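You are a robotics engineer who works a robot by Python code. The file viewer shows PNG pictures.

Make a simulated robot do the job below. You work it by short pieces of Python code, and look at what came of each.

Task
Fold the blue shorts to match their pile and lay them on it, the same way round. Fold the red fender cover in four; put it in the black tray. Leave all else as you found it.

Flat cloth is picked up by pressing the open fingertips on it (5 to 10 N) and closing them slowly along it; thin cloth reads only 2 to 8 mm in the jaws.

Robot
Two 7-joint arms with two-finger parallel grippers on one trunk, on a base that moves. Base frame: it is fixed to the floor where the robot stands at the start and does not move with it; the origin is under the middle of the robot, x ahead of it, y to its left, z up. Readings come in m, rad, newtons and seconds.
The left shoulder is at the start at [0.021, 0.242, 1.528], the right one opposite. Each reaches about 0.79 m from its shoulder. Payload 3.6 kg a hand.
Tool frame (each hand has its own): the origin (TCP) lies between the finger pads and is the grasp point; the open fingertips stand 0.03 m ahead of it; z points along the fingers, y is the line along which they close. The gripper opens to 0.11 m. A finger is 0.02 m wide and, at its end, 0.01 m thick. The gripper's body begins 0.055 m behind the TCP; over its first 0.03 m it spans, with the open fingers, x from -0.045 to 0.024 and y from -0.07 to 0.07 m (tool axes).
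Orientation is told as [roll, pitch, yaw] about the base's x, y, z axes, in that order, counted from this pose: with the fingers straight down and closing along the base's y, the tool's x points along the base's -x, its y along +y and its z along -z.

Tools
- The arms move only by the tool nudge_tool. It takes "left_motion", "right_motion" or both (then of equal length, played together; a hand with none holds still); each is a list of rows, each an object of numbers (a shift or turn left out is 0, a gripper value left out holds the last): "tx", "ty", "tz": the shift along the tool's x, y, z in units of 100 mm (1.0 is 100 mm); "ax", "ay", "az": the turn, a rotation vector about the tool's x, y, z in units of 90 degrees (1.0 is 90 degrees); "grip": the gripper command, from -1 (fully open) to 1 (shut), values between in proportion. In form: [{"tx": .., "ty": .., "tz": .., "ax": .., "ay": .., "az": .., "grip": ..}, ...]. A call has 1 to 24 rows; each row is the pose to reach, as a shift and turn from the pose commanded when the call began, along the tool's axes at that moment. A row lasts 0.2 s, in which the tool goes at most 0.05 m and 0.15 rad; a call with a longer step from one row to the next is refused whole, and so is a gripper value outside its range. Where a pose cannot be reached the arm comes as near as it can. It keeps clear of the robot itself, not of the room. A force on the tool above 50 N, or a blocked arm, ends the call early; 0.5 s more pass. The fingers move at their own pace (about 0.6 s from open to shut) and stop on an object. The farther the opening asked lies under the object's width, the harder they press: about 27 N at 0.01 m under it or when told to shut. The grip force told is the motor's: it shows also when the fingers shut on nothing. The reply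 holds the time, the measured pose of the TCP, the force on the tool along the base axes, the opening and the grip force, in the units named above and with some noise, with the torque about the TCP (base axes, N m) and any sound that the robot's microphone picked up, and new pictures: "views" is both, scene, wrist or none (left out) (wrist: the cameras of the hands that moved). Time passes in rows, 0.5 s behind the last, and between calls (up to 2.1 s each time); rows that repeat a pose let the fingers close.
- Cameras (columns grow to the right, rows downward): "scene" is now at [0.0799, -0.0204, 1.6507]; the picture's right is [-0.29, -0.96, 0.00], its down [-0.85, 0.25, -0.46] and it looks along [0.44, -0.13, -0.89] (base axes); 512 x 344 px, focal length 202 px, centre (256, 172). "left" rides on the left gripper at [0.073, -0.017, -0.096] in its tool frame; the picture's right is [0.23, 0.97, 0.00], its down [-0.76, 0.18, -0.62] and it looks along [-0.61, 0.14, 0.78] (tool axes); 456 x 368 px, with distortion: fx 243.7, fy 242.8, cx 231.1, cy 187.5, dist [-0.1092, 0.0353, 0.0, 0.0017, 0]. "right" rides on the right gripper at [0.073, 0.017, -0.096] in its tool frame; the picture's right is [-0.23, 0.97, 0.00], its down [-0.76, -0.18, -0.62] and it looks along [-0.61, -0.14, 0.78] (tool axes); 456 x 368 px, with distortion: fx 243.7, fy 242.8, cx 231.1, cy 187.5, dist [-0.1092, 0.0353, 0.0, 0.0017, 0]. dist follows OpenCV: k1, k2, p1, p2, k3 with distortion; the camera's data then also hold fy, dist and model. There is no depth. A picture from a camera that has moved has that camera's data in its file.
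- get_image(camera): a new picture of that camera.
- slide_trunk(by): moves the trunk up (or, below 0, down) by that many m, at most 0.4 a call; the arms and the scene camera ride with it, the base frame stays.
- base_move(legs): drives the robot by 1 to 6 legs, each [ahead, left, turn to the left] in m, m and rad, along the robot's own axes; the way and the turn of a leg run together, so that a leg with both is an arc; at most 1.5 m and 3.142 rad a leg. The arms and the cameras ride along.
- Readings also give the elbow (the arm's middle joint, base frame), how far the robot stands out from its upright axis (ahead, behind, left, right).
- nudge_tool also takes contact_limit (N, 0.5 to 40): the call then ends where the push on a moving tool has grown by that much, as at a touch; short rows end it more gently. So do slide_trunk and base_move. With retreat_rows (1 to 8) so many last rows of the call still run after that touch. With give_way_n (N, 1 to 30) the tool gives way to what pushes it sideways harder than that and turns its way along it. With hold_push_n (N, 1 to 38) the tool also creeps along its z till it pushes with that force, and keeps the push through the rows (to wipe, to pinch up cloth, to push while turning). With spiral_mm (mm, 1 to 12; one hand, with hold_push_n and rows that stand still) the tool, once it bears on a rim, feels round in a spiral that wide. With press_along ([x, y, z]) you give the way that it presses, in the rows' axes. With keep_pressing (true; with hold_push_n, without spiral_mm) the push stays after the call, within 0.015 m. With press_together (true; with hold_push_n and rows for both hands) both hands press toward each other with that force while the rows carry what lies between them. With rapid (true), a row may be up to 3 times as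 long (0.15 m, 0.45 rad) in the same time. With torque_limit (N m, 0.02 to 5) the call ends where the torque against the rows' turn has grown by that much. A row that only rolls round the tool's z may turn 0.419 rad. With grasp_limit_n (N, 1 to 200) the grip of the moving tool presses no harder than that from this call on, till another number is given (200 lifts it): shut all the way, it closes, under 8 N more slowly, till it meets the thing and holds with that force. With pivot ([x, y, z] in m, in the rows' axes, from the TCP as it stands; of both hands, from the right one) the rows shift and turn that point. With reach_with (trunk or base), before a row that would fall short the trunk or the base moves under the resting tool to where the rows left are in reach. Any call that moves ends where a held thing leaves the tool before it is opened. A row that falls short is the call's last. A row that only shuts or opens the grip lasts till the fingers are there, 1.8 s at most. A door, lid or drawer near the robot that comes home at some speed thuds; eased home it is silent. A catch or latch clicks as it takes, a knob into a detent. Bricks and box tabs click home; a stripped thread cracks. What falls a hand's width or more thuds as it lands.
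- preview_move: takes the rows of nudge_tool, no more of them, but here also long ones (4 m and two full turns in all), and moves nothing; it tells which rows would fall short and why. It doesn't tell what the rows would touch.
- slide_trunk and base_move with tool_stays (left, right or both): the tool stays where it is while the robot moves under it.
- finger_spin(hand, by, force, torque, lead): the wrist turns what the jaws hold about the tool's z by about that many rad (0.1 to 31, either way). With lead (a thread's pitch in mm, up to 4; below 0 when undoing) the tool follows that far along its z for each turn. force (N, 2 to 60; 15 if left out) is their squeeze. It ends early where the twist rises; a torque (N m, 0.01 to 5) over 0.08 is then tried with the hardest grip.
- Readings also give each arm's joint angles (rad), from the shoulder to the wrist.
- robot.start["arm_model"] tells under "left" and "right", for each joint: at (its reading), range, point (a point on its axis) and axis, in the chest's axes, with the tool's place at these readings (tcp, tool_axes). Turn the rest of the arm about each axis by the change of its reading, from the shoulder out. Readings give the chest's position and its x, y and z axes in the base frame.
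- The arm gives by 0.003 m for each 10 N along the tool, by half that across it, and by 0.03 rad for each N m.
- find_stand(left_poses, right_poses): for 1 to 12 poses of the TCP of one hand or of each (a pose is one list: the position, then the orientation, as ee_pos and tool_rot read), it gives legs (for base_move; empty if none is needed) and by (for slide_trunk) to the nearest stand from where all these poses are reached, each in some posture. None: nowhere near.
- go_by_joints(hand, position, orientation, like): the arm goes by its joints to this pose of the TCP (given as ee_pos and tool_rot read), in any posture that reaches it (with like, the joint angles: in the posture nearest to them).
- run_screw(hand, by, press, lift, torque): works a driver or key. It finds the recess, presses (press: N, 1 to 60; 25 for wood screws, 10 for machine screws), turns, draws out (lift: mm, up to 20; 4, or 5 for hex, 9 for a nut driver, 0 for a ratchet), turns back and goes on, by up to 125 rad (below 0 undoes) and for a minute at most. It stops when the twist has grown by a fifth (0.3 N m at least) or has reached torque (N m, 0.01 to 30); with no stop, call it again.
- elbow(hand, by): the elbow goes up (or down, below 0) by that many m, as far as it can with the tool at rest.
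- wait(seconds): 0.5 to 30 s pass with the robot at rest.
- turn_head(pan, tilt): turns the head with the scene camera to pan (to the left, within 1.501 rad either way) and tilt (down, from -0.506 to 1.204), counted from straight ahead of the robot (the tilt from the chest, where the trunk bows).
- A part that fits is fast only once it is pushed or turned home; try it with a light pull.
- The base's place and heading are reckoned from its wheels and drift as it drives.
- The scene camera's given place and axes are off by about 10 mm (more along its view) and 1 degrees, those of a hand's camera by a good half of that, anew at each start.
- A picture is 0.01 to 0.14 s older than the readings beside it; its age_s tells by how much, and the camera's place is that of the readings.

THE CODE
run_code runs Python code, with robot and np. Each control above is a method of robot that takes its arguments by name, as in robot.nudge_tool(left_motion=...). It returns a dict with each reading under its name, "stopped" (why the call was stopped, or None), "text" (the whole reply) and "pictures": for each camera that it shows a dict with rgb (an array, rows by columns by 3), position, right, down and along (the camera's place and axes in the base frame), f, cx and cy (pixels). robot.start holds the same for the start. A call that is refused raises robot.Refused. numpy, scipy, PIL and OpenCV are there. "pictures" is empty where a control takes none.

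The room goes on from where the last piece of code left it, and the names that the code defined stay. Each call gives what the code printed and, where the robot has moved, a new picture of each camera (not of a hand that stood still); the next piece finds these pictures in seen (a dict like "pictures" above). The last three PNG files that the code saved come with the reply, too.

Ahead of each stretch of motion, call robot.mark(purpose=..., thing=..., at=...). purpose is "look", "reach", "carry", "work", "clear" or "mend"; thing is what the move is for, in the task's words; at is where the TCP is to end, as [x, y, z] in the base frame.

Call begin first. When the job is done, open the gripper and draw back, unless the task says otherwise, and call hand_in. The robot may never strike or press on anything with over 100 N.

Request:
begin()

```text
The code runs in /workdir/runs/start0.
clock: 0.0
left_ee_pos: [0.2804, 0.0499, 1.0149]
left_tool_rot: [0.005, 0.005, 0.003]
left_ft_force: [0.0, 0.0, 0.0]
left_moment: [0.0, 0.0, 0.0]
left_gripper_width: 0.1101
left_gripper_force: 0.1
left_joint angles: [0.01, -0.017, -0.628, 1.618, 0.656, -2.012, 1.3]
left_elbow: [0.047, 0.219, 1.2159]
right_ee_pos: [0.3829, -0.2554, 0.9692]
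right_tool_rot: [-0.002, -0.001, -0.011]
right_ft_force: [0.0, 0.0, 0.0]
right_moment: [0.0, 0.0, 0.0]
right_gripper_width: 0.1101
right_gripper_force: 0.0
right_joint angles: [0.773, 0.641, -1.56, 1.285, 1.323, -1.134, 1.136]
right_elbow: [0.2079, -0.4048, 1.3358]
trunk travel left (down, up): [-0.641, 0.122]
robot x, y, heading: [0.0001, -0.0008, 0.0]
stands out: [0.44, 0.28, 0.3, 0.47]
chest position: [0.0017, -0.0002, 1.5274]
chest axes: [[1.0, 0.0, -0.0038], [0.0, 1.0, 0.0001], [0.0038, -0.0001, 1.0]]
head pan, tilt: [-0.29, 1.091]
at 0 s; pictures: scene, right, left
```

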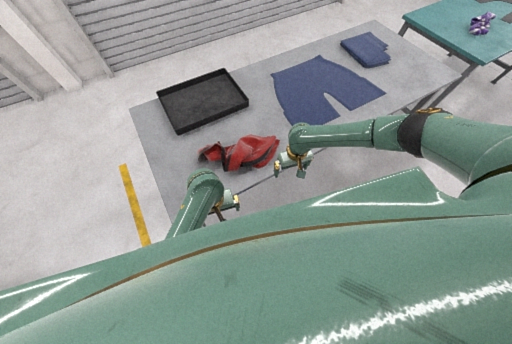

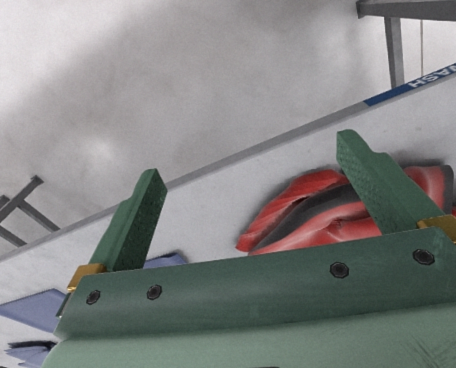

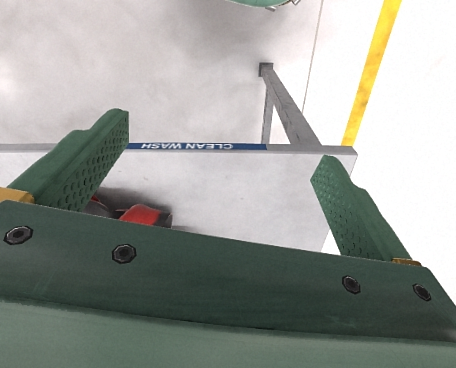

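```python
import cv2, json
from PIL import Image
s=robot.start
print(s.keys())
print(s['text'] if 'text' in s else '')
for k,v in s['pictures'].items():
    print(k,{a:(b if a!='rgb' else b.shape) for a,b in v.items()})
print(s['arm_model'])
def save(img,name,scale=1,box=None):
    if box is not None: img=img[box[1]:box[3],box[0]:box[2]]
    im=Image.fromarray(np.asarray(img).astype(np.uint8))
    if scale!=1: im=im.resize((int(im.width*scale),int(im.height*scale)),Image.BICUBIC)
    im.save(name)
save(s['pictures']['scene']['rgb'],'a.png',4,(110,0,512,260))
```

```text
dict_keys(['stopped', 'text', 'clock', 'left_ee_pos', 'left_tool_rot', 'left_ft_force', 'left_moment', 'left_gripper_width', 'left_gripper_force', 'left_joint angles', 'left_elbow', 'right_ee_pos', 'right_tool_rot', 'right_ft_force', 'right_moment', 'right_gripper_width', 'right_gripper_force', 'right_joint angles', 'right_elbow', 'trunk travel left (down, up)', 'robot x, y, heading', 'stands out', 'chest position', 'chest axes', 'head pan, tilt', 'pictures', 'arm_model'])
clock: 0.0
left_ee_pos: [0.2804, 0.0499, 1.0149]
left_tool_rot: [0.005, 0.005, 0.003]
left_ft_force: [0.0, 0.0, 0.0]
left_moment: [0.0, 0.0, 0.0]
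left_gripper_width: 0.1101
left_gripper_force: 0.1
left_joint angles: [0.01, -0.017, -0.628, 1.618, 0.656, -2.012, 1.3]
left_elbow: [0.047, 0.219, 1.2159]
right_ee_pos: [0.3829, -0.2554, 0.9692]
right_tool_rot: [-0.002, -0.001, -0.011]
right_ft_force: [0.0, 0.0, 0.0]
right_moment: [0.0, 0.0, 0.0]
right_gripper_width: 0.1101
right_gripper_force: 0.0
right_joint angles: [0.773, 0.641, -1.56, 1.285, 1.323, -1.134, 1.136]
right_elbow: [0.2079, -0.4048, 1.3358]
trunk travel left (down, up): [-0.641, 0.122]
robot x, y, heading: [0.0001, -0.0008, 0.0]
stands out: [0.44, 0.28, 0.3, 0.47]
chest position: [0.0017, -0.0002, 1.5274]
chest axes: [[1.0, 0.0, -0.0038], [0.0, 1.0, 0.0001], [0.0038, -0.0001, 1.0]]
head pan, tilt: [-0.29, 1.091]
scene {'position': array([ 0.0799, -0.0204,  1.6507]), 'right': array([-0.2856, -0.9584,  0.    ]), 'down': array([-0.8503,  0.2534, -0.4612]), 'along': array([ 0.442 , -0.1317, -0.8873]), 'f': 201.6, 'cx': 256.0, 'cy': 172.0, 'age_s': 0.034, 'rgb': (344, 512, 3)}
right {'position': array([ 0.3105, -0.2367,  1.0648]), 'right': array([ 0.2364,  0.9717, -0.0013]), 'down': array([ 0.7583, -0.1837,  0.6255]), 'along': array([ 0.6075, -0.1489, -0.7803]), 'f': 243.7, 'cx': 231.1, 'cy': 187.5, 'fy': 242.8, 'dist': array([-0.1092,  0.0353,  0.    ,  0.0017,  0.    ]), 'model': 'radial', 'age_s': 0.042, 'rgb': (368, 456, 3)}
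left {'position': array([0.2077, 0.0325, 1.1103]), 'right': array([-0.2316,  0.9728,  0.0057]), 'down': array([0.7634, 0.1781, 0.6208]), 'along': array([ 0.603 ,  0.1482, -0.7839]), 'f': 243.7, 'cx': 231.1, 'cy': 187.5, 'fy': 242.8, 'dist': array([-0.1092,  0.0353,  0.    ,  0.0017,  0.    ]), 'model': 'radial', 'age_s': 0.034, 'rgb': (368, 456, 3)}
{'left': {'at': [0.01065, -0.01815, -0.62779, 1.61757, 0.65642, -2.01271, 1.29957], 'range': [[-1.15192, 2.96706], [-0.40143, 2.56563], [-2.56563, 2.56563], [0.03491, 2.51327], [-2.86234, 2.86234], [-2.86234, 2.86234], [-3.00197, 3.00197]], 'point': [[0.0196, 0.1739, 0.0002], [0.0196, 0.2419, 0.0002], [0.0206, 0.2402, -0.0934], [0.0466, 0.219, -0.3111], [0.1224, 0.1637, -0.3341], [0.2806, 0.049, -0.3211], [0.2805, 0.0493, -0.3761]], 'axis': [[0.0, -1.0, 0.0001], [0.9999, 0.0, 0.0109], [-0.0109, 0.0183, 0.9998], [-0.5875, -0.8091, 0.0084], [-0.8077, 0.5858, -0.0664], [-0.8328, -0.2378, 0.4999], [0.0012, -0.0055, 1.0]], 'slides': [False, False, False, False, False, False, False], 'tcp': [0.2804, 0.05, -0.5111], 'tool_axes': [[-1.0, -0.0037, 0.0012], [-0.0037, 1.0, 0.0055], [-0.0012, 0.0055, -1.0]]}, 'right': {'at': [0.77318, 0.63966, -1.55998, 1.28386, 1.32261, -1.13429, 1.13708], 'range': [[-1.15192, 2.96706], [-0.40143, 2.56563], [-2.56563, 2.56563], [0.03491, 2.51327], [-2.86234, 2.86234], [-2.86234, 2.86234], [-3.00197, 3.00197]], 'point': [[0.0196, -0.1735, 0.0003], [0.0196, -0.2415, 0.0003], [0.072, -0.2974, -0.0534], [0.2068, -0.4044, -0.191], [0.2712, -0.3724, -0.2557], [0.382, -0.2548, -0.3663], [0.3823, -0.2549, -0.4213]], 'axis': [[0.0, -1.0, 0.0001], [-0.7155, -0.0001, -0.6987], [0.5605, -0.597, -0.5739], [0.7109, -0.0085, 0.7032], [0.566, 0.6004, -0.5649], [0.7847, -0.3727, -0.4954], [0.0055, -0.0014, -1.0]], 'slides':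 [False, False, False, False, False, False, False], 'tcp': [0.383, -0.2551, -0.5563], 'tool_axes': [[-0.9999, 0.0103, -0.0055], [0.0103, 0.9999, -0.0013], [0.0055, -0.0014, -1.0]]}}
at 0 s; pictures: a.png
```

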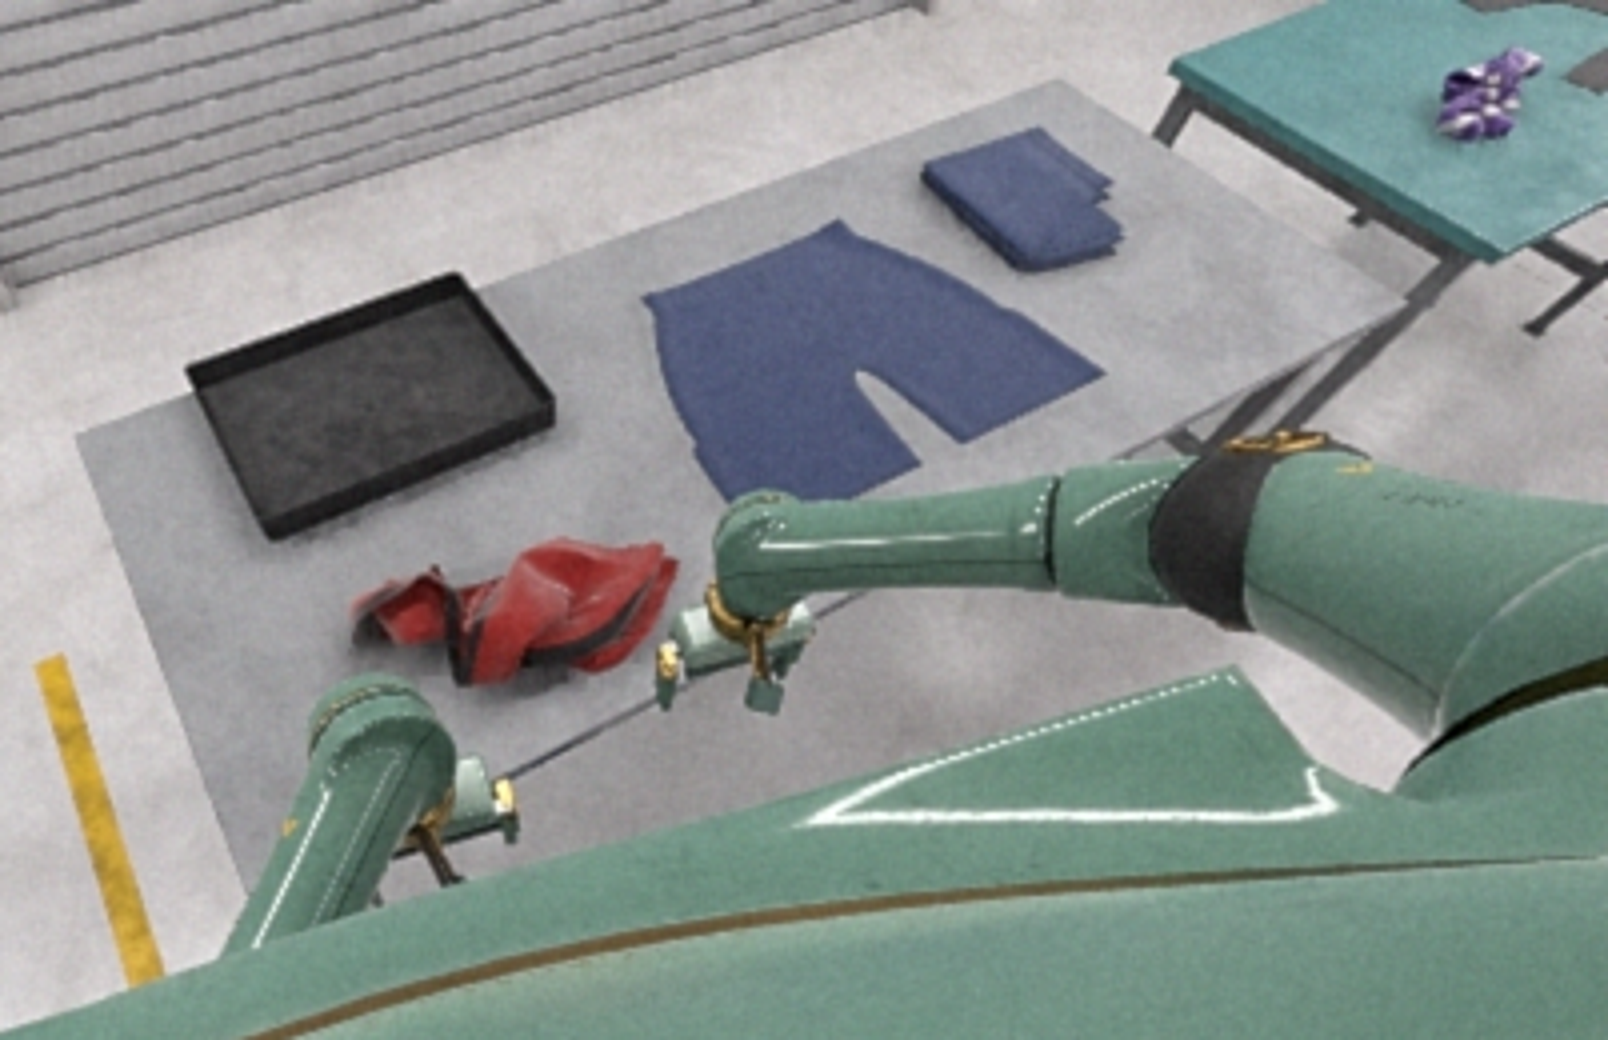

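```python
from scipy.spatial.transform import Rotation as Rot
from scipy.optimize import least_squares
def Kof(p): return np.array([[p['f'],0,p['cx']],[0,p.get('fy',p['f']),p['cy']],[0,0,1.]])
def Rof(p): return np.array([p['right'],p['down'],p['along']]).T
def rays(p,uv):
    uv=np.atleast_2d(np.array(uv,float))
    d=np.array(p.get('dist',np.zeros(5)),float)
    n=cv2.undistortPointsIter(uv.reshape(-1,1,2),Kof(p),d,None,None,(3,50,1e-9)).reshape(-1,2)
    v=np.c_[n,np.ones(len(n))]@Rof(p).T
    return v/np.linalg.norm(v,axis=1)[:,None]
def onz(p,uv,z):
    r=rays(p,uv); o=np.array(p['position'])
    return (o+r*((z-o[2])/r[:,2])[:,None]).squeeze()
def proj(p,X):
    X=np.atleast_2d(np.array(X,float)); c=(X-np.array(p['position']))@Rof(p)
    d=np.array(p.get('dist',np.zeros(5)),float)
    x=c[:,0]/c[:,2]; y=c[:,1]/c[:,2]; r2=x*x+y*y
    k=1+d[0]*r2+d[1]*r2*r2+d[4]*r2**3
    xd=x*k+2*d[2]*x*y+d[3]*(r2+2*x*x); yd=y*k+d[2]*(r2+2*y*y)+2*d[3]*x*y
    uv=np.c_[p['f']*xd+p['cx'],p.get('fy',p['f'])*yd+p['cy']]
    uv[(c[:,2]<=0.01)|(r2>4)]=-1e4
    return uv.squeeze()
def tri(obs):
    A=np.zeros((3,3));b=np.zeros(3)
    for p,uv in obs:
        r=rays(p,uv)[0];M=np.eye(3)-np.outer(r,r);A+=M;b+=M@np.array(p['position'])
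    X=np.linalg.solve(A,b)
    return X,[np.round(proj(p,X)-np.array(uv),1) for p,uv in obs]
def ortho(p,z,xr,yr,res=0.001,grid=0.05,name=None,marks=None):
    # top view: up = +x, left = +y
    xs=np.arange(xr[1],xr[0],-res); ys=np.arange(yr[1],yr[0],-res)
    Y,X=np.meshgrid(ys,xs)
    uv=proj(p,np.c_[X.ravel(),Y.ravel(),np.full(X.size,z)]).astype(np.float32)
    im=cv2.remap(np.ascontiguousarray(p['rgb']),uv[:,0].reshape(X.shape),uv[:,1].reshape(X.shape),cv2.INTER_CUBIC)
    im=np.ascontiguousarray(im)
    if grid:
        ov=im.copy()
        for x in np.arange(np.ceil(xr[0]/grid)*grid,xr[1],grid):
            r=int(round((xr[1]-x)/res)); cv2.line(ov,(0,r),(im.shape[1],r),(255,255,0),1)
        for y in np.arange(np.ceil(yr[0]/grid)*grid,yr[1],grid):
            c=int(round((yr[1]-y)/res)); cv2.line(ov,(c,0),(c,im.shape[0]),(255,255,0),1)
        im=cv2.addWeighted(ov,0.25,im,0.75,0)
        for x in np.arange(np.ceil(xr[0]/grid)*grid,xr[1],grid):
            r=int(round((xr[1]-x)/res)); cv2.putText(im,'%.2f'%x,(2,r-2),0,0.4,(0,255,0),1)
        for y in np.arange(np.ceil(yr[0]/grid)*grid,yr[1],grid):
            c=int(round((yr[1]-y)/res)); cv2.putText(im,'%.2f'%y,(c+2,12),0,0.35,(0,255,0),1)
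    if marks is not None:
        for m in marks:
            cv2.circle(im,(int(round((yr[1]-m[1])/res)),int(round((xr[1]-m[0])/res))),4,(0,255,255),1)
    if name: Image.fromarray(im).save(name)
    return im
np.set_printoptions(precision=4,suppress=True)
P=s['pictures']
print(tri([(P['scene'],(280,140)),(P['right'],(237,247))]))
for z in (0.7,0.74,0.78,0.82,0.86):
    print(z,'L',onz(P['left'],[(10,152),(356,154)],z)[:,:2].ravel(),'R',onz(P['right'],[(10,262),(165,192),(450,77)],z)[:,:2].ravel(),'S',onz(P['scene'],[(237,194),(274,176),(461,75),(129,109),(172,222)],z)[:,:2].ravel())
save(P['left']['rgb'],'l.png',3);save(P['right']['rgb'],'r.png',3)
```

```text
(array([ 0.6385, -0.3107,  0.8104]), [array([-0.8,  0.5]), array([-2.4,  1.4])])
0.7 L [ 0.5359 -0.3548  0.3837  0.3324] R [ 0.7114 -0.9856  0.575  -0.4354  0.4656  0.0594] S [ 0.4613 -0.0343  0.5037 -0.2455  0.881  -1.7752  1.2154  0.4822  0.4122
  0.2933]
0.74 L [ 0.5039 -0.317   0.3665  0.3031] R [ 0.6675 -0.9035  0.546  -0.4136  0.4486  0.027 ] S [ 0.4452 -0.0337  0.4859 -0.236   0.8473 -1.7014  1.1676  0.461   0.3982
  0.2801]
0.78 L [ 0.4719 -0.2793  0.3494  0.2739] R [ 0.6235 -0.8214  0.517  -0.3918  0.4316 -0.0055] S [ 0.4292 -0.0331  0.468  -0.2265  0.8136 -1.6275  1.1198  0.4399  0.3842
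  0.2669]
0.82 L [ 0.4399 -0.2415  0.3322  0.2447] R [ 0.5796 -0.7393  0.488  -0.37    0.4145 -0.038 ] S [ 0.4131 -0.0326  0.4502 -0.2171  0.7799 -1.5537  1.0721  0.4187  0.3702
  0.2537]
0.86 L [ 0.4079 -0.2038  0.3151  0.2154] R [ 0.5356 -0.6571  0.459  -0.3482  0.3975 -0.0705] S [ 0.3971 -0.032   0.4324 -0.2076  0.7462 -1.4799  1.0243  0.3976  0.3563
  0.2405]
at 0 s; pictures: l.png, r.png
```

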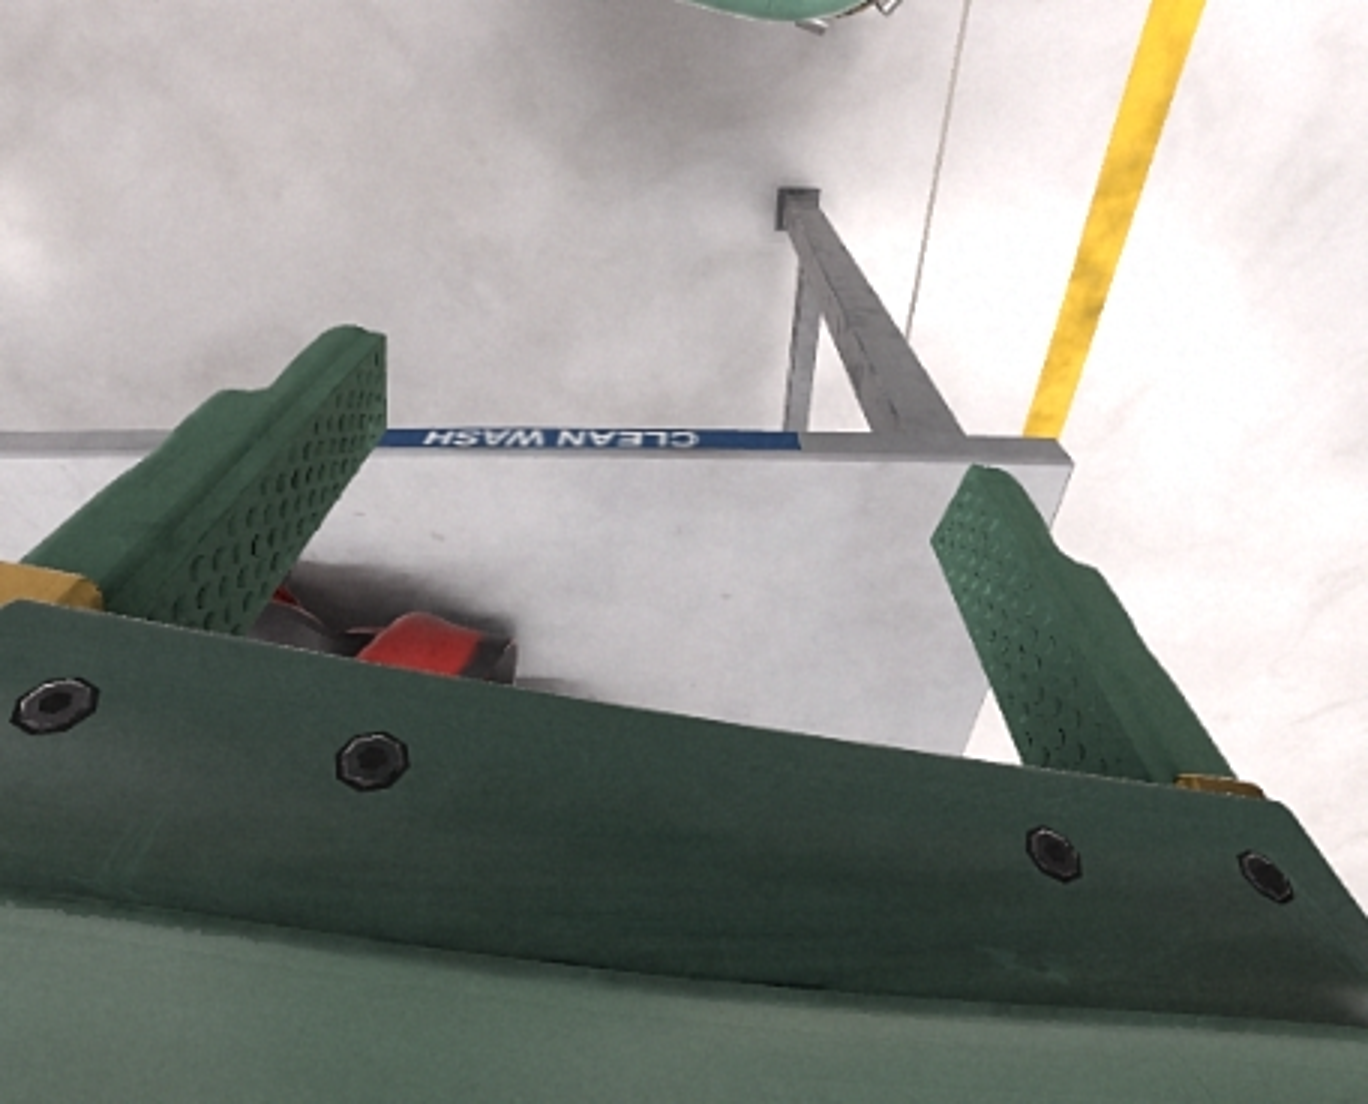

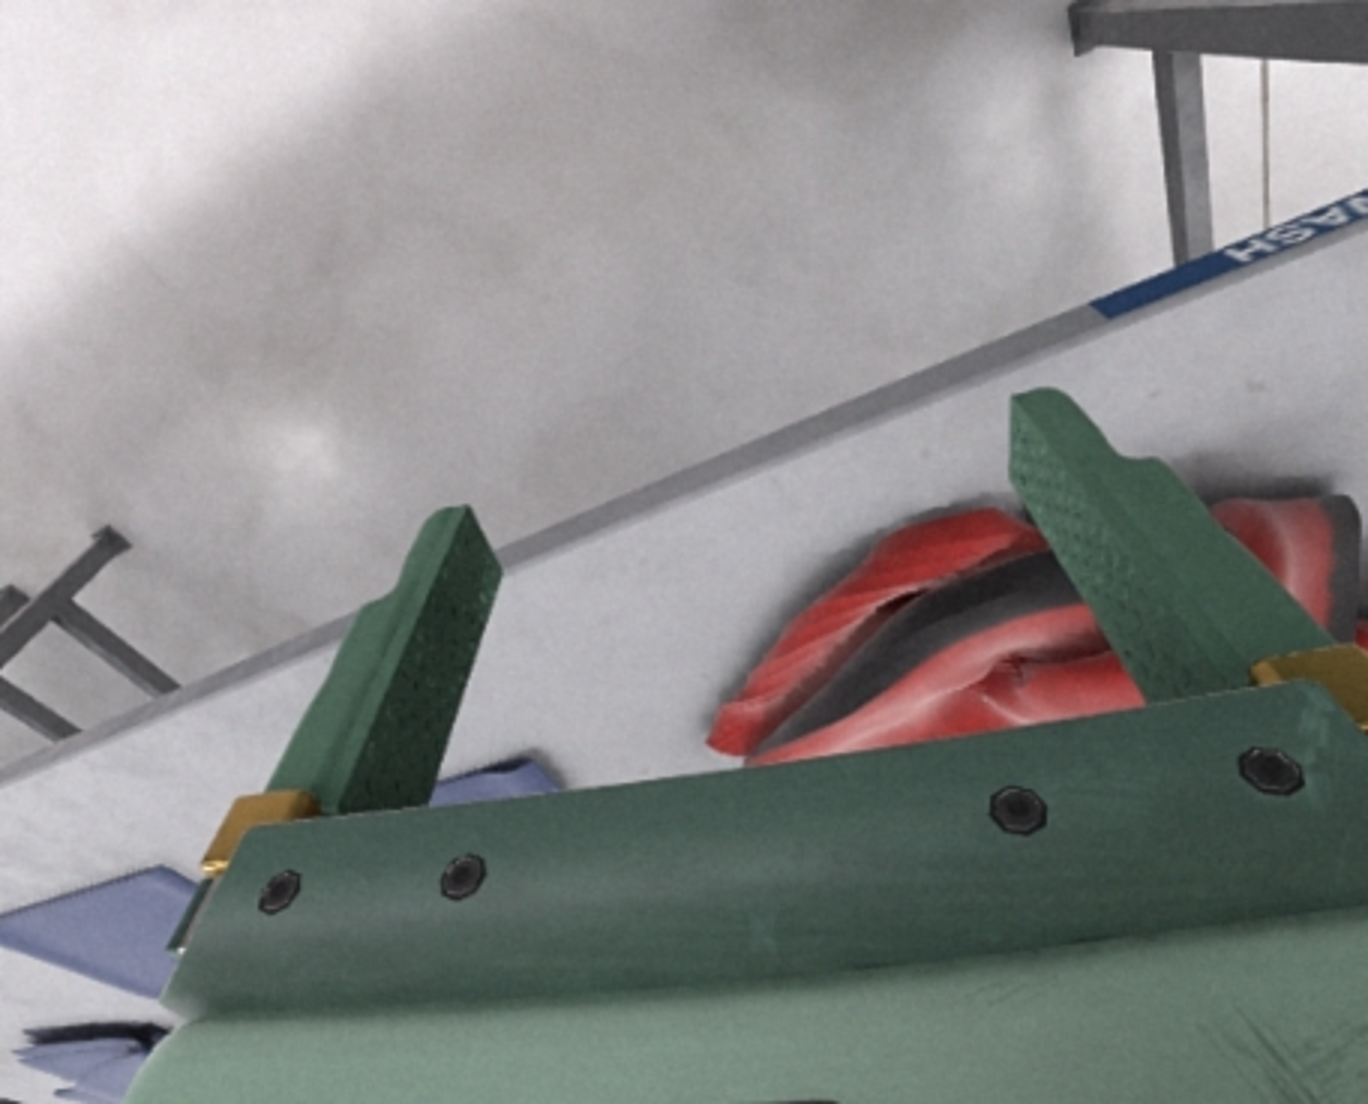

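```python
print(tri([(P['left'],(423/3,444/3)),(P['right'],(1240/3,267/3))]))
print(tri([(P['scene'],(110+965/4-.5,443/4-.5)),(P['right'],(162/3,866/3))]))
print(tri([(P['scene'],(110+1123/4-.5,238/4-.5)),(P['right'],(15/3,1050/3))]))
ortho(P['scene'],0.78,(0.25,1.35),(-1.75,0.55),res=0.0014,grid=0.1,name='a.png');
```

```text
(array([ 0.4226, -0.0568,  0.7891]), [array([0.1, 6.3]), array([-2.6, -8.2])])
(array([ 0.7349, -0.7844,  0.788 ]), [array([0.4, 0.2]), array([0.9, 0.4])])
(array([ 1.0426, -1.2366,  0.8138]), [array([0.9, 0.6]), array([2. , 0.7])])
at 0 s; pictures: a.png
```

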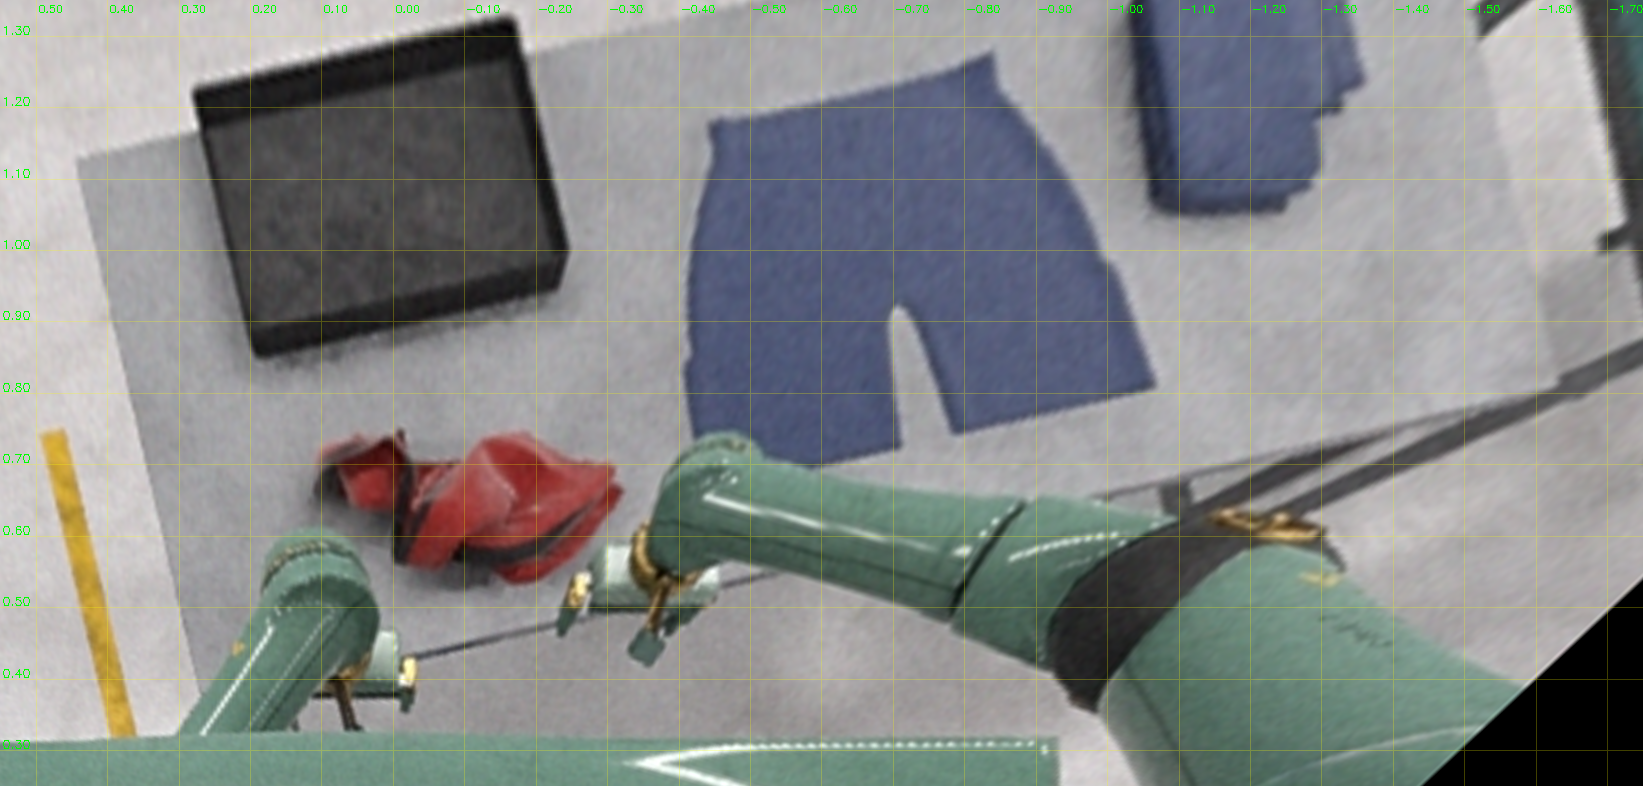

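```python
def avg(cam,n=8):
    acc=None
    for i in range(n):
        r=robot.get_image(camera=cam); p=r['pictures'][cam]
        acc=p['rgb'].astype(float) if acc is None else acc+p['rgb']
    p=dict(p); p['rgb']=np.clip(acc/n,0,255).astype(np.uint8); p['f32']=acc/n
    return p
S0=avg('scene',10)
save(S0['rgb'],'a.png',14,(330,20,405,80))
ortho(S0,0.815,(0.95,1.45),(-1.45,-0.9),res=0.0006,grid=0.05,name='b.png');
print(onz(S0,[(129,108.5),(171,221),(374.5,19.5),(461,75),(237,194)],0.785))
```

```text
[[ 1.1179  0.4372  0.785 ]
 [ 0.3881  0.2689  0.785 ]
 [ 1.5548 -1.4461  0.785 ]
 [ 0.8094 -1.6183  0.785 ]
 [ 0.4272 -0.0331  0.785 ]]
at 0 s; pictures: a.png, b.png
```

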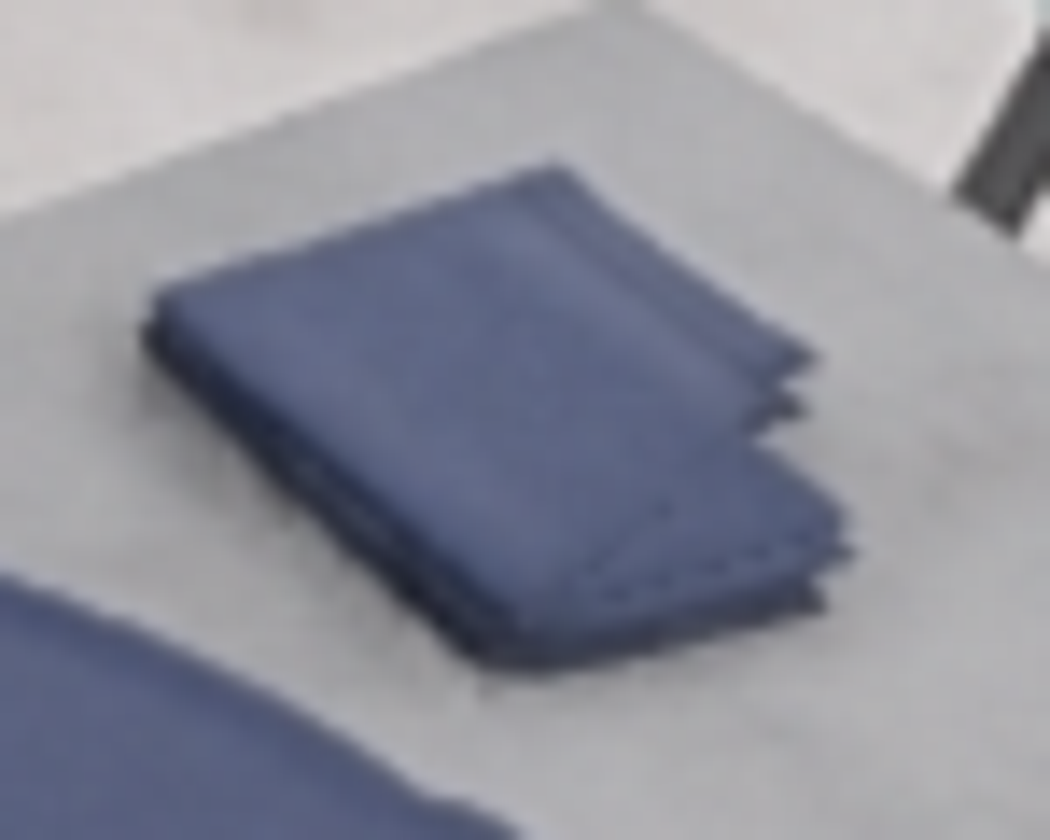

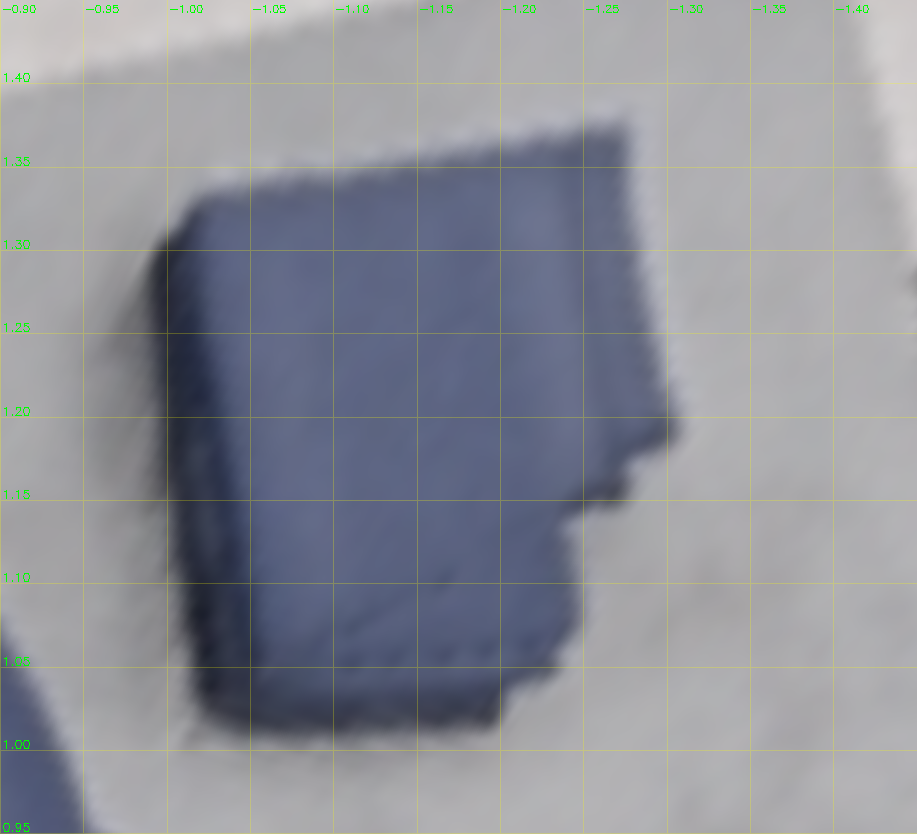

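```python
TH=0.228
U=np.array([np.cos(TH),np.sin(TH)]);V=np.array([-np.sin(TH),np.cos(TH)])
U0=float(np.dot([0.4272,-0.0331],U)); print(U0, np.dot([0.8094,-1.6183],U), np.dot([1.1179,0.4372],U),np.dot([1.5548,-1.4461],U))
def T2B(u,v,z=None):
    p=(u+U0)*U+v*V
    return p if z is None else np.array([p[0],p[1],z])
def B2T(p):
    p=np.array(p); return np.stack([p[...,:2]@U-U0,p[...,:2]@V],-1)
def pose(u,v,z,yaw=0,pitch=0,roll=0): return list(T2B(u,v,z))+[roll,pitch,yaw+TH]
for nm,L,R in [('near',None,[pose(0.15,-1.2,0.815)]),('mid',None,[pose(0.4,-1.1,0.815)]),('far',None,[pose(0.6,-1.1,0.815)]),('far tilt',None,[pose(0.6,-1.1,0.815,0,-0.5)]),
   ('both',[pose(0.6,-1.09,0.815),pose(0.6,-0.73,0.815)],[pose(0.15,-1.2,0.815),pose(0.15,-0.6,0.815)]),
   ('both2',[pose(0.15,-1.2,0.815),pose(0.15,-0.6,0.815)],[pose(0.6,-1.09,0.815),pose(0.6,-0.73,0.815)])]:
    try:
        kw={}
        if L: kw['left_poses']=L
        if R: kw['right_poses']=R
        r=robot.find_stand(**kw); print(nm,r if not isinstance(r,dict) else r.get('text'))
    except Exception as e: print(nm,e)
```

```text
0.4086626516477286 0.4226691318037547 1.1877893984791141 1.1877008003193308
near legs: [[0.375, -0.525, 0.0]]
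by: -0.4
mid legs: [[0.45, -0.6, 0.0], [0.0, 0.0, 0.524]]
by: -0.3
far legs: [[0.525, -0.975, 0.0], [0.0, 0.0, 1.571]]
by: -0.4
far tilt legs: [[0.45, -0.75, 0.0], [0.0, 0.0, 1.047]]
by: -0.4
both legs: None
by: None
both2 legs: None
by: None
at 0 s; pictures: scene
```

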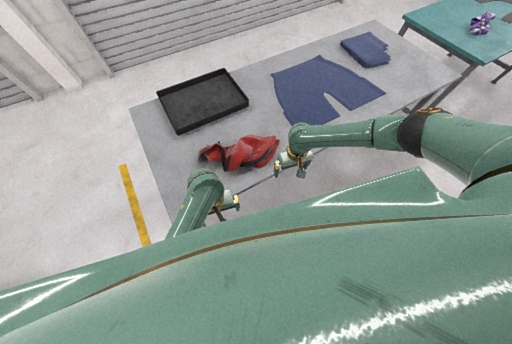

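```python
import time
t=time.time()
for pitch in (0,-0.5,-0.8):
  for x in (0.5,0.6,0.65,0.7,0.75,0.8,0.9):
    r=robot.find_stand(right_poses=[[x,-0.24,0.815,0,pitch,0]])
    print(pitch,x,r['legs'],r['by'])
print(time.time()-t)
print(robot.preview_move(right_motion=[{'tx':-3.2,'tz':1.5}])['text'])
```

```text
0 0.5 [] -0.4
0 0.6 [] -0.5
0 0.65 [] -0.6
0 0.7 [[0.15, 0.0, 0.0]] -0.4
0 0.75 [[0.15, 0.0, 0.0]] -0.5
0 0.8 [[0.15, 0.0, 0.0], [0.0, 0.0, 0.262]] -0.5
0 0.9 [[0.3, -0.075, 0.0], [0.0, 0.0, 0.262]] -0.4
-0.5 0.5 [] -0.3
-0.5 0.6 [] -0.4
-0.5 0.65 [] -0.4
-0.5 0.7 [] -0.5
-0.5 0.75 [] -0.6
-0.5 0.8 [[0.075, 0.0, 0.0]] -0.6
-0.5 0.9 [[0.15, 0.0, 0.0], [0.0, 0.0, 0.262]] -0.5
-0.8 0.5 [] -0.3
-0.8 0.6 [] -0.4
-0.8 0.65 [] -0.4
-0.8 0.7 [] -0.5
-0.8 0.75 [] -0.5
-0.8 0.8 [] -0.6
-0.8 0.9 [[0.15, 0.0, 0.0]] -0.5
4.22626519203186
right hand would fall short: row 1 (row 1: the arm is stretched; short by 0.261 m and 0.0 rad; the last pose is in reach with the trunk moved by -0.55 m; with reach_with the robot looks for a place from which the rows are in reach)
at 0 s; pictures: scene
```

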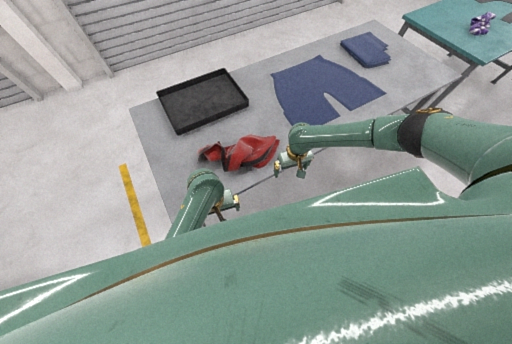

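```python
for pitch in (0,-0.7):
  for u in (0.3,0.4,0.5,0.55,0.6,0.65,0.7,0.8,0.9):
    r=robot.find_stand(right_poses=[pose(u,-0.7,0.815,0,pitch)])
    lg=r['legs']
    print(pitch,u,lg,r['by'], None if not lg else B2T(lg[0][:2]))
for u in (0.2,0.3,0.35,0.4,0.45,0.5,0.55,0.6):
    r=robot.find_stand(right_poses=[pose(u,-0.7,0.815)],left_poses=[pose(u,-0.3,0.815)])
    lg=r['legs']
    print('two',u,lg,r['by'], None if not lg else B2T(lg[0][:2]))
for z in (0.05,0.15,0.25,0.35): print(z,onz(P['left'],[(265,7),(230,1),(298,3)],z).ravel())
```

```text
0 0.3 [[0.3, -0.225, 0.0]] -0.4 [-0.1673 -0.287 ]
0 0.4 [[0.3, -0.225, 0.0], [0.0, 0.0, 0.524]] -0.4 [-0.1673 -0.287 ]
0 0.5 [[0.375, -0.375, 0.0], [0.0, 0.0, 0.524]] -0.4 [-0.1281 -0.4501]
0 0.55 [[0.375, -0.375, 0.0], [0.0, 0.0, 1.047]] -0.4 [-0.1281 -0.4501]
0 0.6 [[0.375, -0.375, 0.0], [0.0, 0.0, 1.047]] -0.4 [-0.1281 -0.4501]
0 0.65 [[0.375, -0.375, 0.0], [0.0, 0.0, 1.047]] -0.4 [-0.1281 -0.4501]
0 0.7 None None None
0 0.8 None None None
0 0.9 None None None
-0.7 0.3 [[0.15, -0.15, 0.0]] -0.5 [-0.2964 -0.18  ]
-0.7 0.4 [[0.3, -0.15, 0.0]] -0.4 [-0.1503 -0.2139]
-0.7 0.5 [[0.3, -0.225, 0.0], [0.0, 0.0, 0.524]] -0.4 [-0.1673 -0.287 ]
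-0.7 0.55 [[0.375, -0.375, 0.0], [0.0, 0.0, 0.262]] -0.4 [-0.1281 -0.4501]
-0.7 0.6 [[0.375, -0.375, 0.0], [0.0, 0.0, 0.524]] -0.4 [-0.1281 -0.4501]
-0.7 0.65 [[0.375, -0.375, 0.0], [0.0, 0.0, 1.047]] -0.4 [-0.1281 -0.4501]
-0.7 0.7 [[0.375, -0.375, 0.0], [0.0, 0.0, 1.047]] -0.4 [-0.1281 -0.4501]
-0.7 0.8 [[0.45, -0.675, 0.0], [0.0, 0.0, 1.571]] -0.4 [-0.1229 -0.7592]
-0.7 0.9 None None None
two 0.2 [[0.225, -0.15, 0.0]] -0.4 [-0.2234 -0.197 ]
two 0.3 [[0.3, -0.225, 0.0]] -0.4 [-0.1673 -0.287 ]
two 0.35 [[0.375, -0.45, 0.0]] -0.4 [-0.1451 -0.5231]
two 0.4 [[0.375, -0.375, 0.0], [0.0, 0.0, 0.262]] -0.4 [-0.1281 -0.4501]
two 0.45 [[0.375, -0.375, 0.0], [0.0, 0.0, 0.262]] -0.4 [-0.1281 -0.4501]
two 0.5 [[0.375, -0.375, 0.0], [0.0, 0.0, 0.262]] -0.4 [-0.1281 -0.4501]
two 0.55 None None None
two 0.6 None None None
0.05 [0.1816 0.1577 0.05   0.1934 0.0303 0.05   0.1402 0.2695 0.05  ]
0.15 [0.184  0.1459 0.15   0.1947 0.0305 0.15   0.1466 0.2472 0.15  ]
0.25 [0.1865 0.1341 0.25   0.1961 0.0307 0.25   0.1529 0.2248 0.25  ]
0.35 [0.189  0.1223 0.35   0.1974 0.0309 0.35   0.1593 0.2025 0.35  ]
at 0 s; pictures: scene
```

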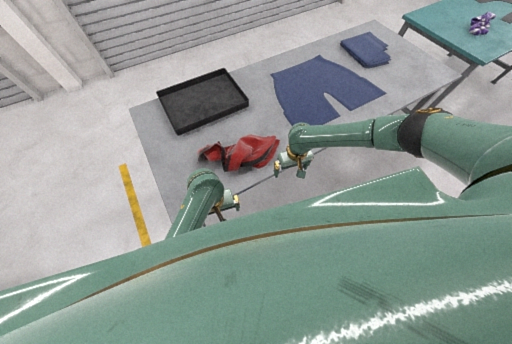

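```python
import re
for x in (0.45,0.5,0.55,0.58,0.6,0.62,0.64,0.66,0.68,0.7,0.72,0.75,0.78):
    t=robot.preview_move(right_motion=[{'tx':-(x-0.383)*10,'ty':0.1,'tz':1.54}])['text']
    print(x,t[60:200])
print(onz(S0,[(113,73),(342,3)],0.0), B2T(onz(S0,[(113,73),(342,3)],0.0)))
print(B2T(onz(S0,[(129,108.5),(171,221),(374.5,19.5),(461,75),(237,194)],0.785)))
```

```text
0.45 hed; short by 0.076 m and 0.0 rad; the last pose is in reach with the trunk moved by -0.15 m; with reach_with the robot looks for a place fr
0.5 hed; short by 0.106 m and 0.0 rad; the last pose is in reach with the trunk moved by -0.25 m; with reach_with the robot looks for a place fr
0.55 hed; short by 0.14 m and 0.0 rad; the last pose is in reach with the trunk moved by -0.3 m; with reach_with the robot looks for a place from
0.58 hed; short by 0.163 m and 0.0 rad; the last pose is in reach with the trunk moved by -0.35 m; with reach_with the robot looks for a place fr
0.6 hed; short by 0.178 m and 0.0 rad; the last pose is in reach with the trunk moved by -0.35 m; with reach_with the robot looks for a place fr
0.62 hed; short by 0.194 m and 0.0 rad; the last pose is in reach with the trunk moved by -0.4 m; with reach_with the robot looks for a place fro
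0.64 hed; short by 0.21 m and 0.0 rad; the last pose is in reach with the trunk moved by -0.4 m; with reach_with the robot looks for a place from
0.66 hed; short by 0.227 m and 0.0 rad; the last pose is in reach with the trunk moved by -0.45 m; with reach_with the robot looks for a place fr
0.68 hed; short by 0.244 m and 0.0 rad; the last pose is in reach with the trunk moved by -0.5 m; with reach_with the robot looks for a place fro
0.7 hed; short by 0.261 m and 0.0 rad; the last pose is in reach with the trunk moved by -0.55 m; with reach_with the robot looks for a place fr
0.72 hed; short by 0.278 m and 0.0 rad; the last pose is in reach with the trunk moved by -0.6 m; with reach_with the robot looks for a place fro
0.75 hed; short by 0.305 m and 0.0 rad; the last pose is in reach with the trunk moved by -0.55 m; with reach_with the robot looks for a place fr
0.78 hed; short by 0.332 m and 0.0 rad; the last pose is in reach with the trunk moved by -0.6 m; with reach_with the robot looks for a place fro
[[ 2.7331  1.0379  0.    ]
 [ 3.4855 -2.5029  0.    ]] [[ 2.4883  0.3933]
 [ 2.4209 -3.2259]]
[[ 0.7792  0.1732]
 [ 0.0301  0.1742]
 [ 0.7791 -1.7601]
 [ 0.014  -1.7594]
 [-0.     -0.1288]]
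at 0 s; pictures: scene
```

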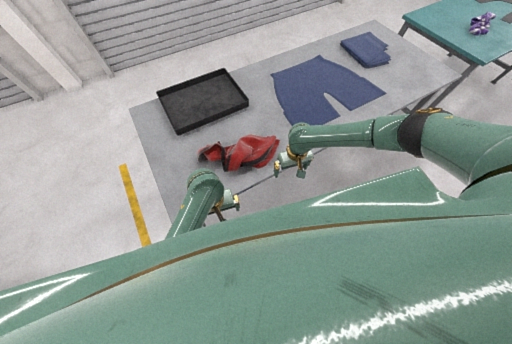

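```python
ST=dict(robot.start)
def upd(r):
    global ST
    for k,v in r.items():
        if k not in('pictures','text'): ST[k]=v
    return r
def brief(r=None):
    r=r or ST
    print('stopped:',r.get('stopped'),'| t',ST['clock'],'base',ST['robot x, y, heading'],'T',B2T(ST['robot x, y, heading'][:2]))
    for h in('left','right'):
        p=np.array(ST[h+'_ee_pos'])
        print(h,'T',B2T(p),'z %.4f'%p[2],'rot',ST[h+'_tool_rot'],'F',ST[h+'_ft_force'],'w',ST[h+'_gripper_width'],'gf',ST[h+'_gripper_force'],'elb',B2T(ST[h+'_elbow']),ST[h+'_elbow'][2])
def leg_to(u,v,phi):
    x,y,h=ST['robot x, y, heading']
    d=T2B(u,v)-np.array([x,y]); c,s_=np.cos(h),np.sin(h)
    d=np.array([c*d[0]+s_*d[1],-s_*d[0]+c*d[1]]); th=TH+phi-h
    if abs(th)>1e-4:
        Vm=np.array([[np.sin(th),-(1-np.cos(th))],[1-np.cos(th),np.sin(th)]])/th
        d=np.linalg.solve(Vm,d)
    return [float(d[0]),float(d[1]),float(th)]
robot.mark(purpose='look',thing='pile of blue shorts',at=list(T2B(0.11,-1.6,0.97)))
lg=leg_to(-0.28,-1.33,0); print(lg)
r=upd(robot.base_move(legs=[lg])); brief(r)
r=upd(robot.turn_head(pan=0.2,tilt=0.95))
S1=avg('scene',10)
save(S1['rgb'],'a.png',3)
```

```text
[0.279716435115679, -1.3087579683164108, 0.228]
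stopped: None | t 8.3 base [0.4217, -1.2932, 0.214] T [-0.2902 -1.355 ]
left T [-0.0087 -1.3092] z 1.0145 rot [0.005, 0.005, 0.218] F [-0.2, 0.5, -0.2] w 0.1101 gf 0.1 elb [-0.2395 -1.1376] 1.2162
right T [ 0.0893 -1.6155] z 0.9692 rot [-0.002, -0.002, 0.204] F [-0.1, -0.2, -0.1] w 0.1101 gf 0.0 elb [-0.088  -1.7632] 1.3359
at 10 s; pictures: scene, right, left, a.png
```

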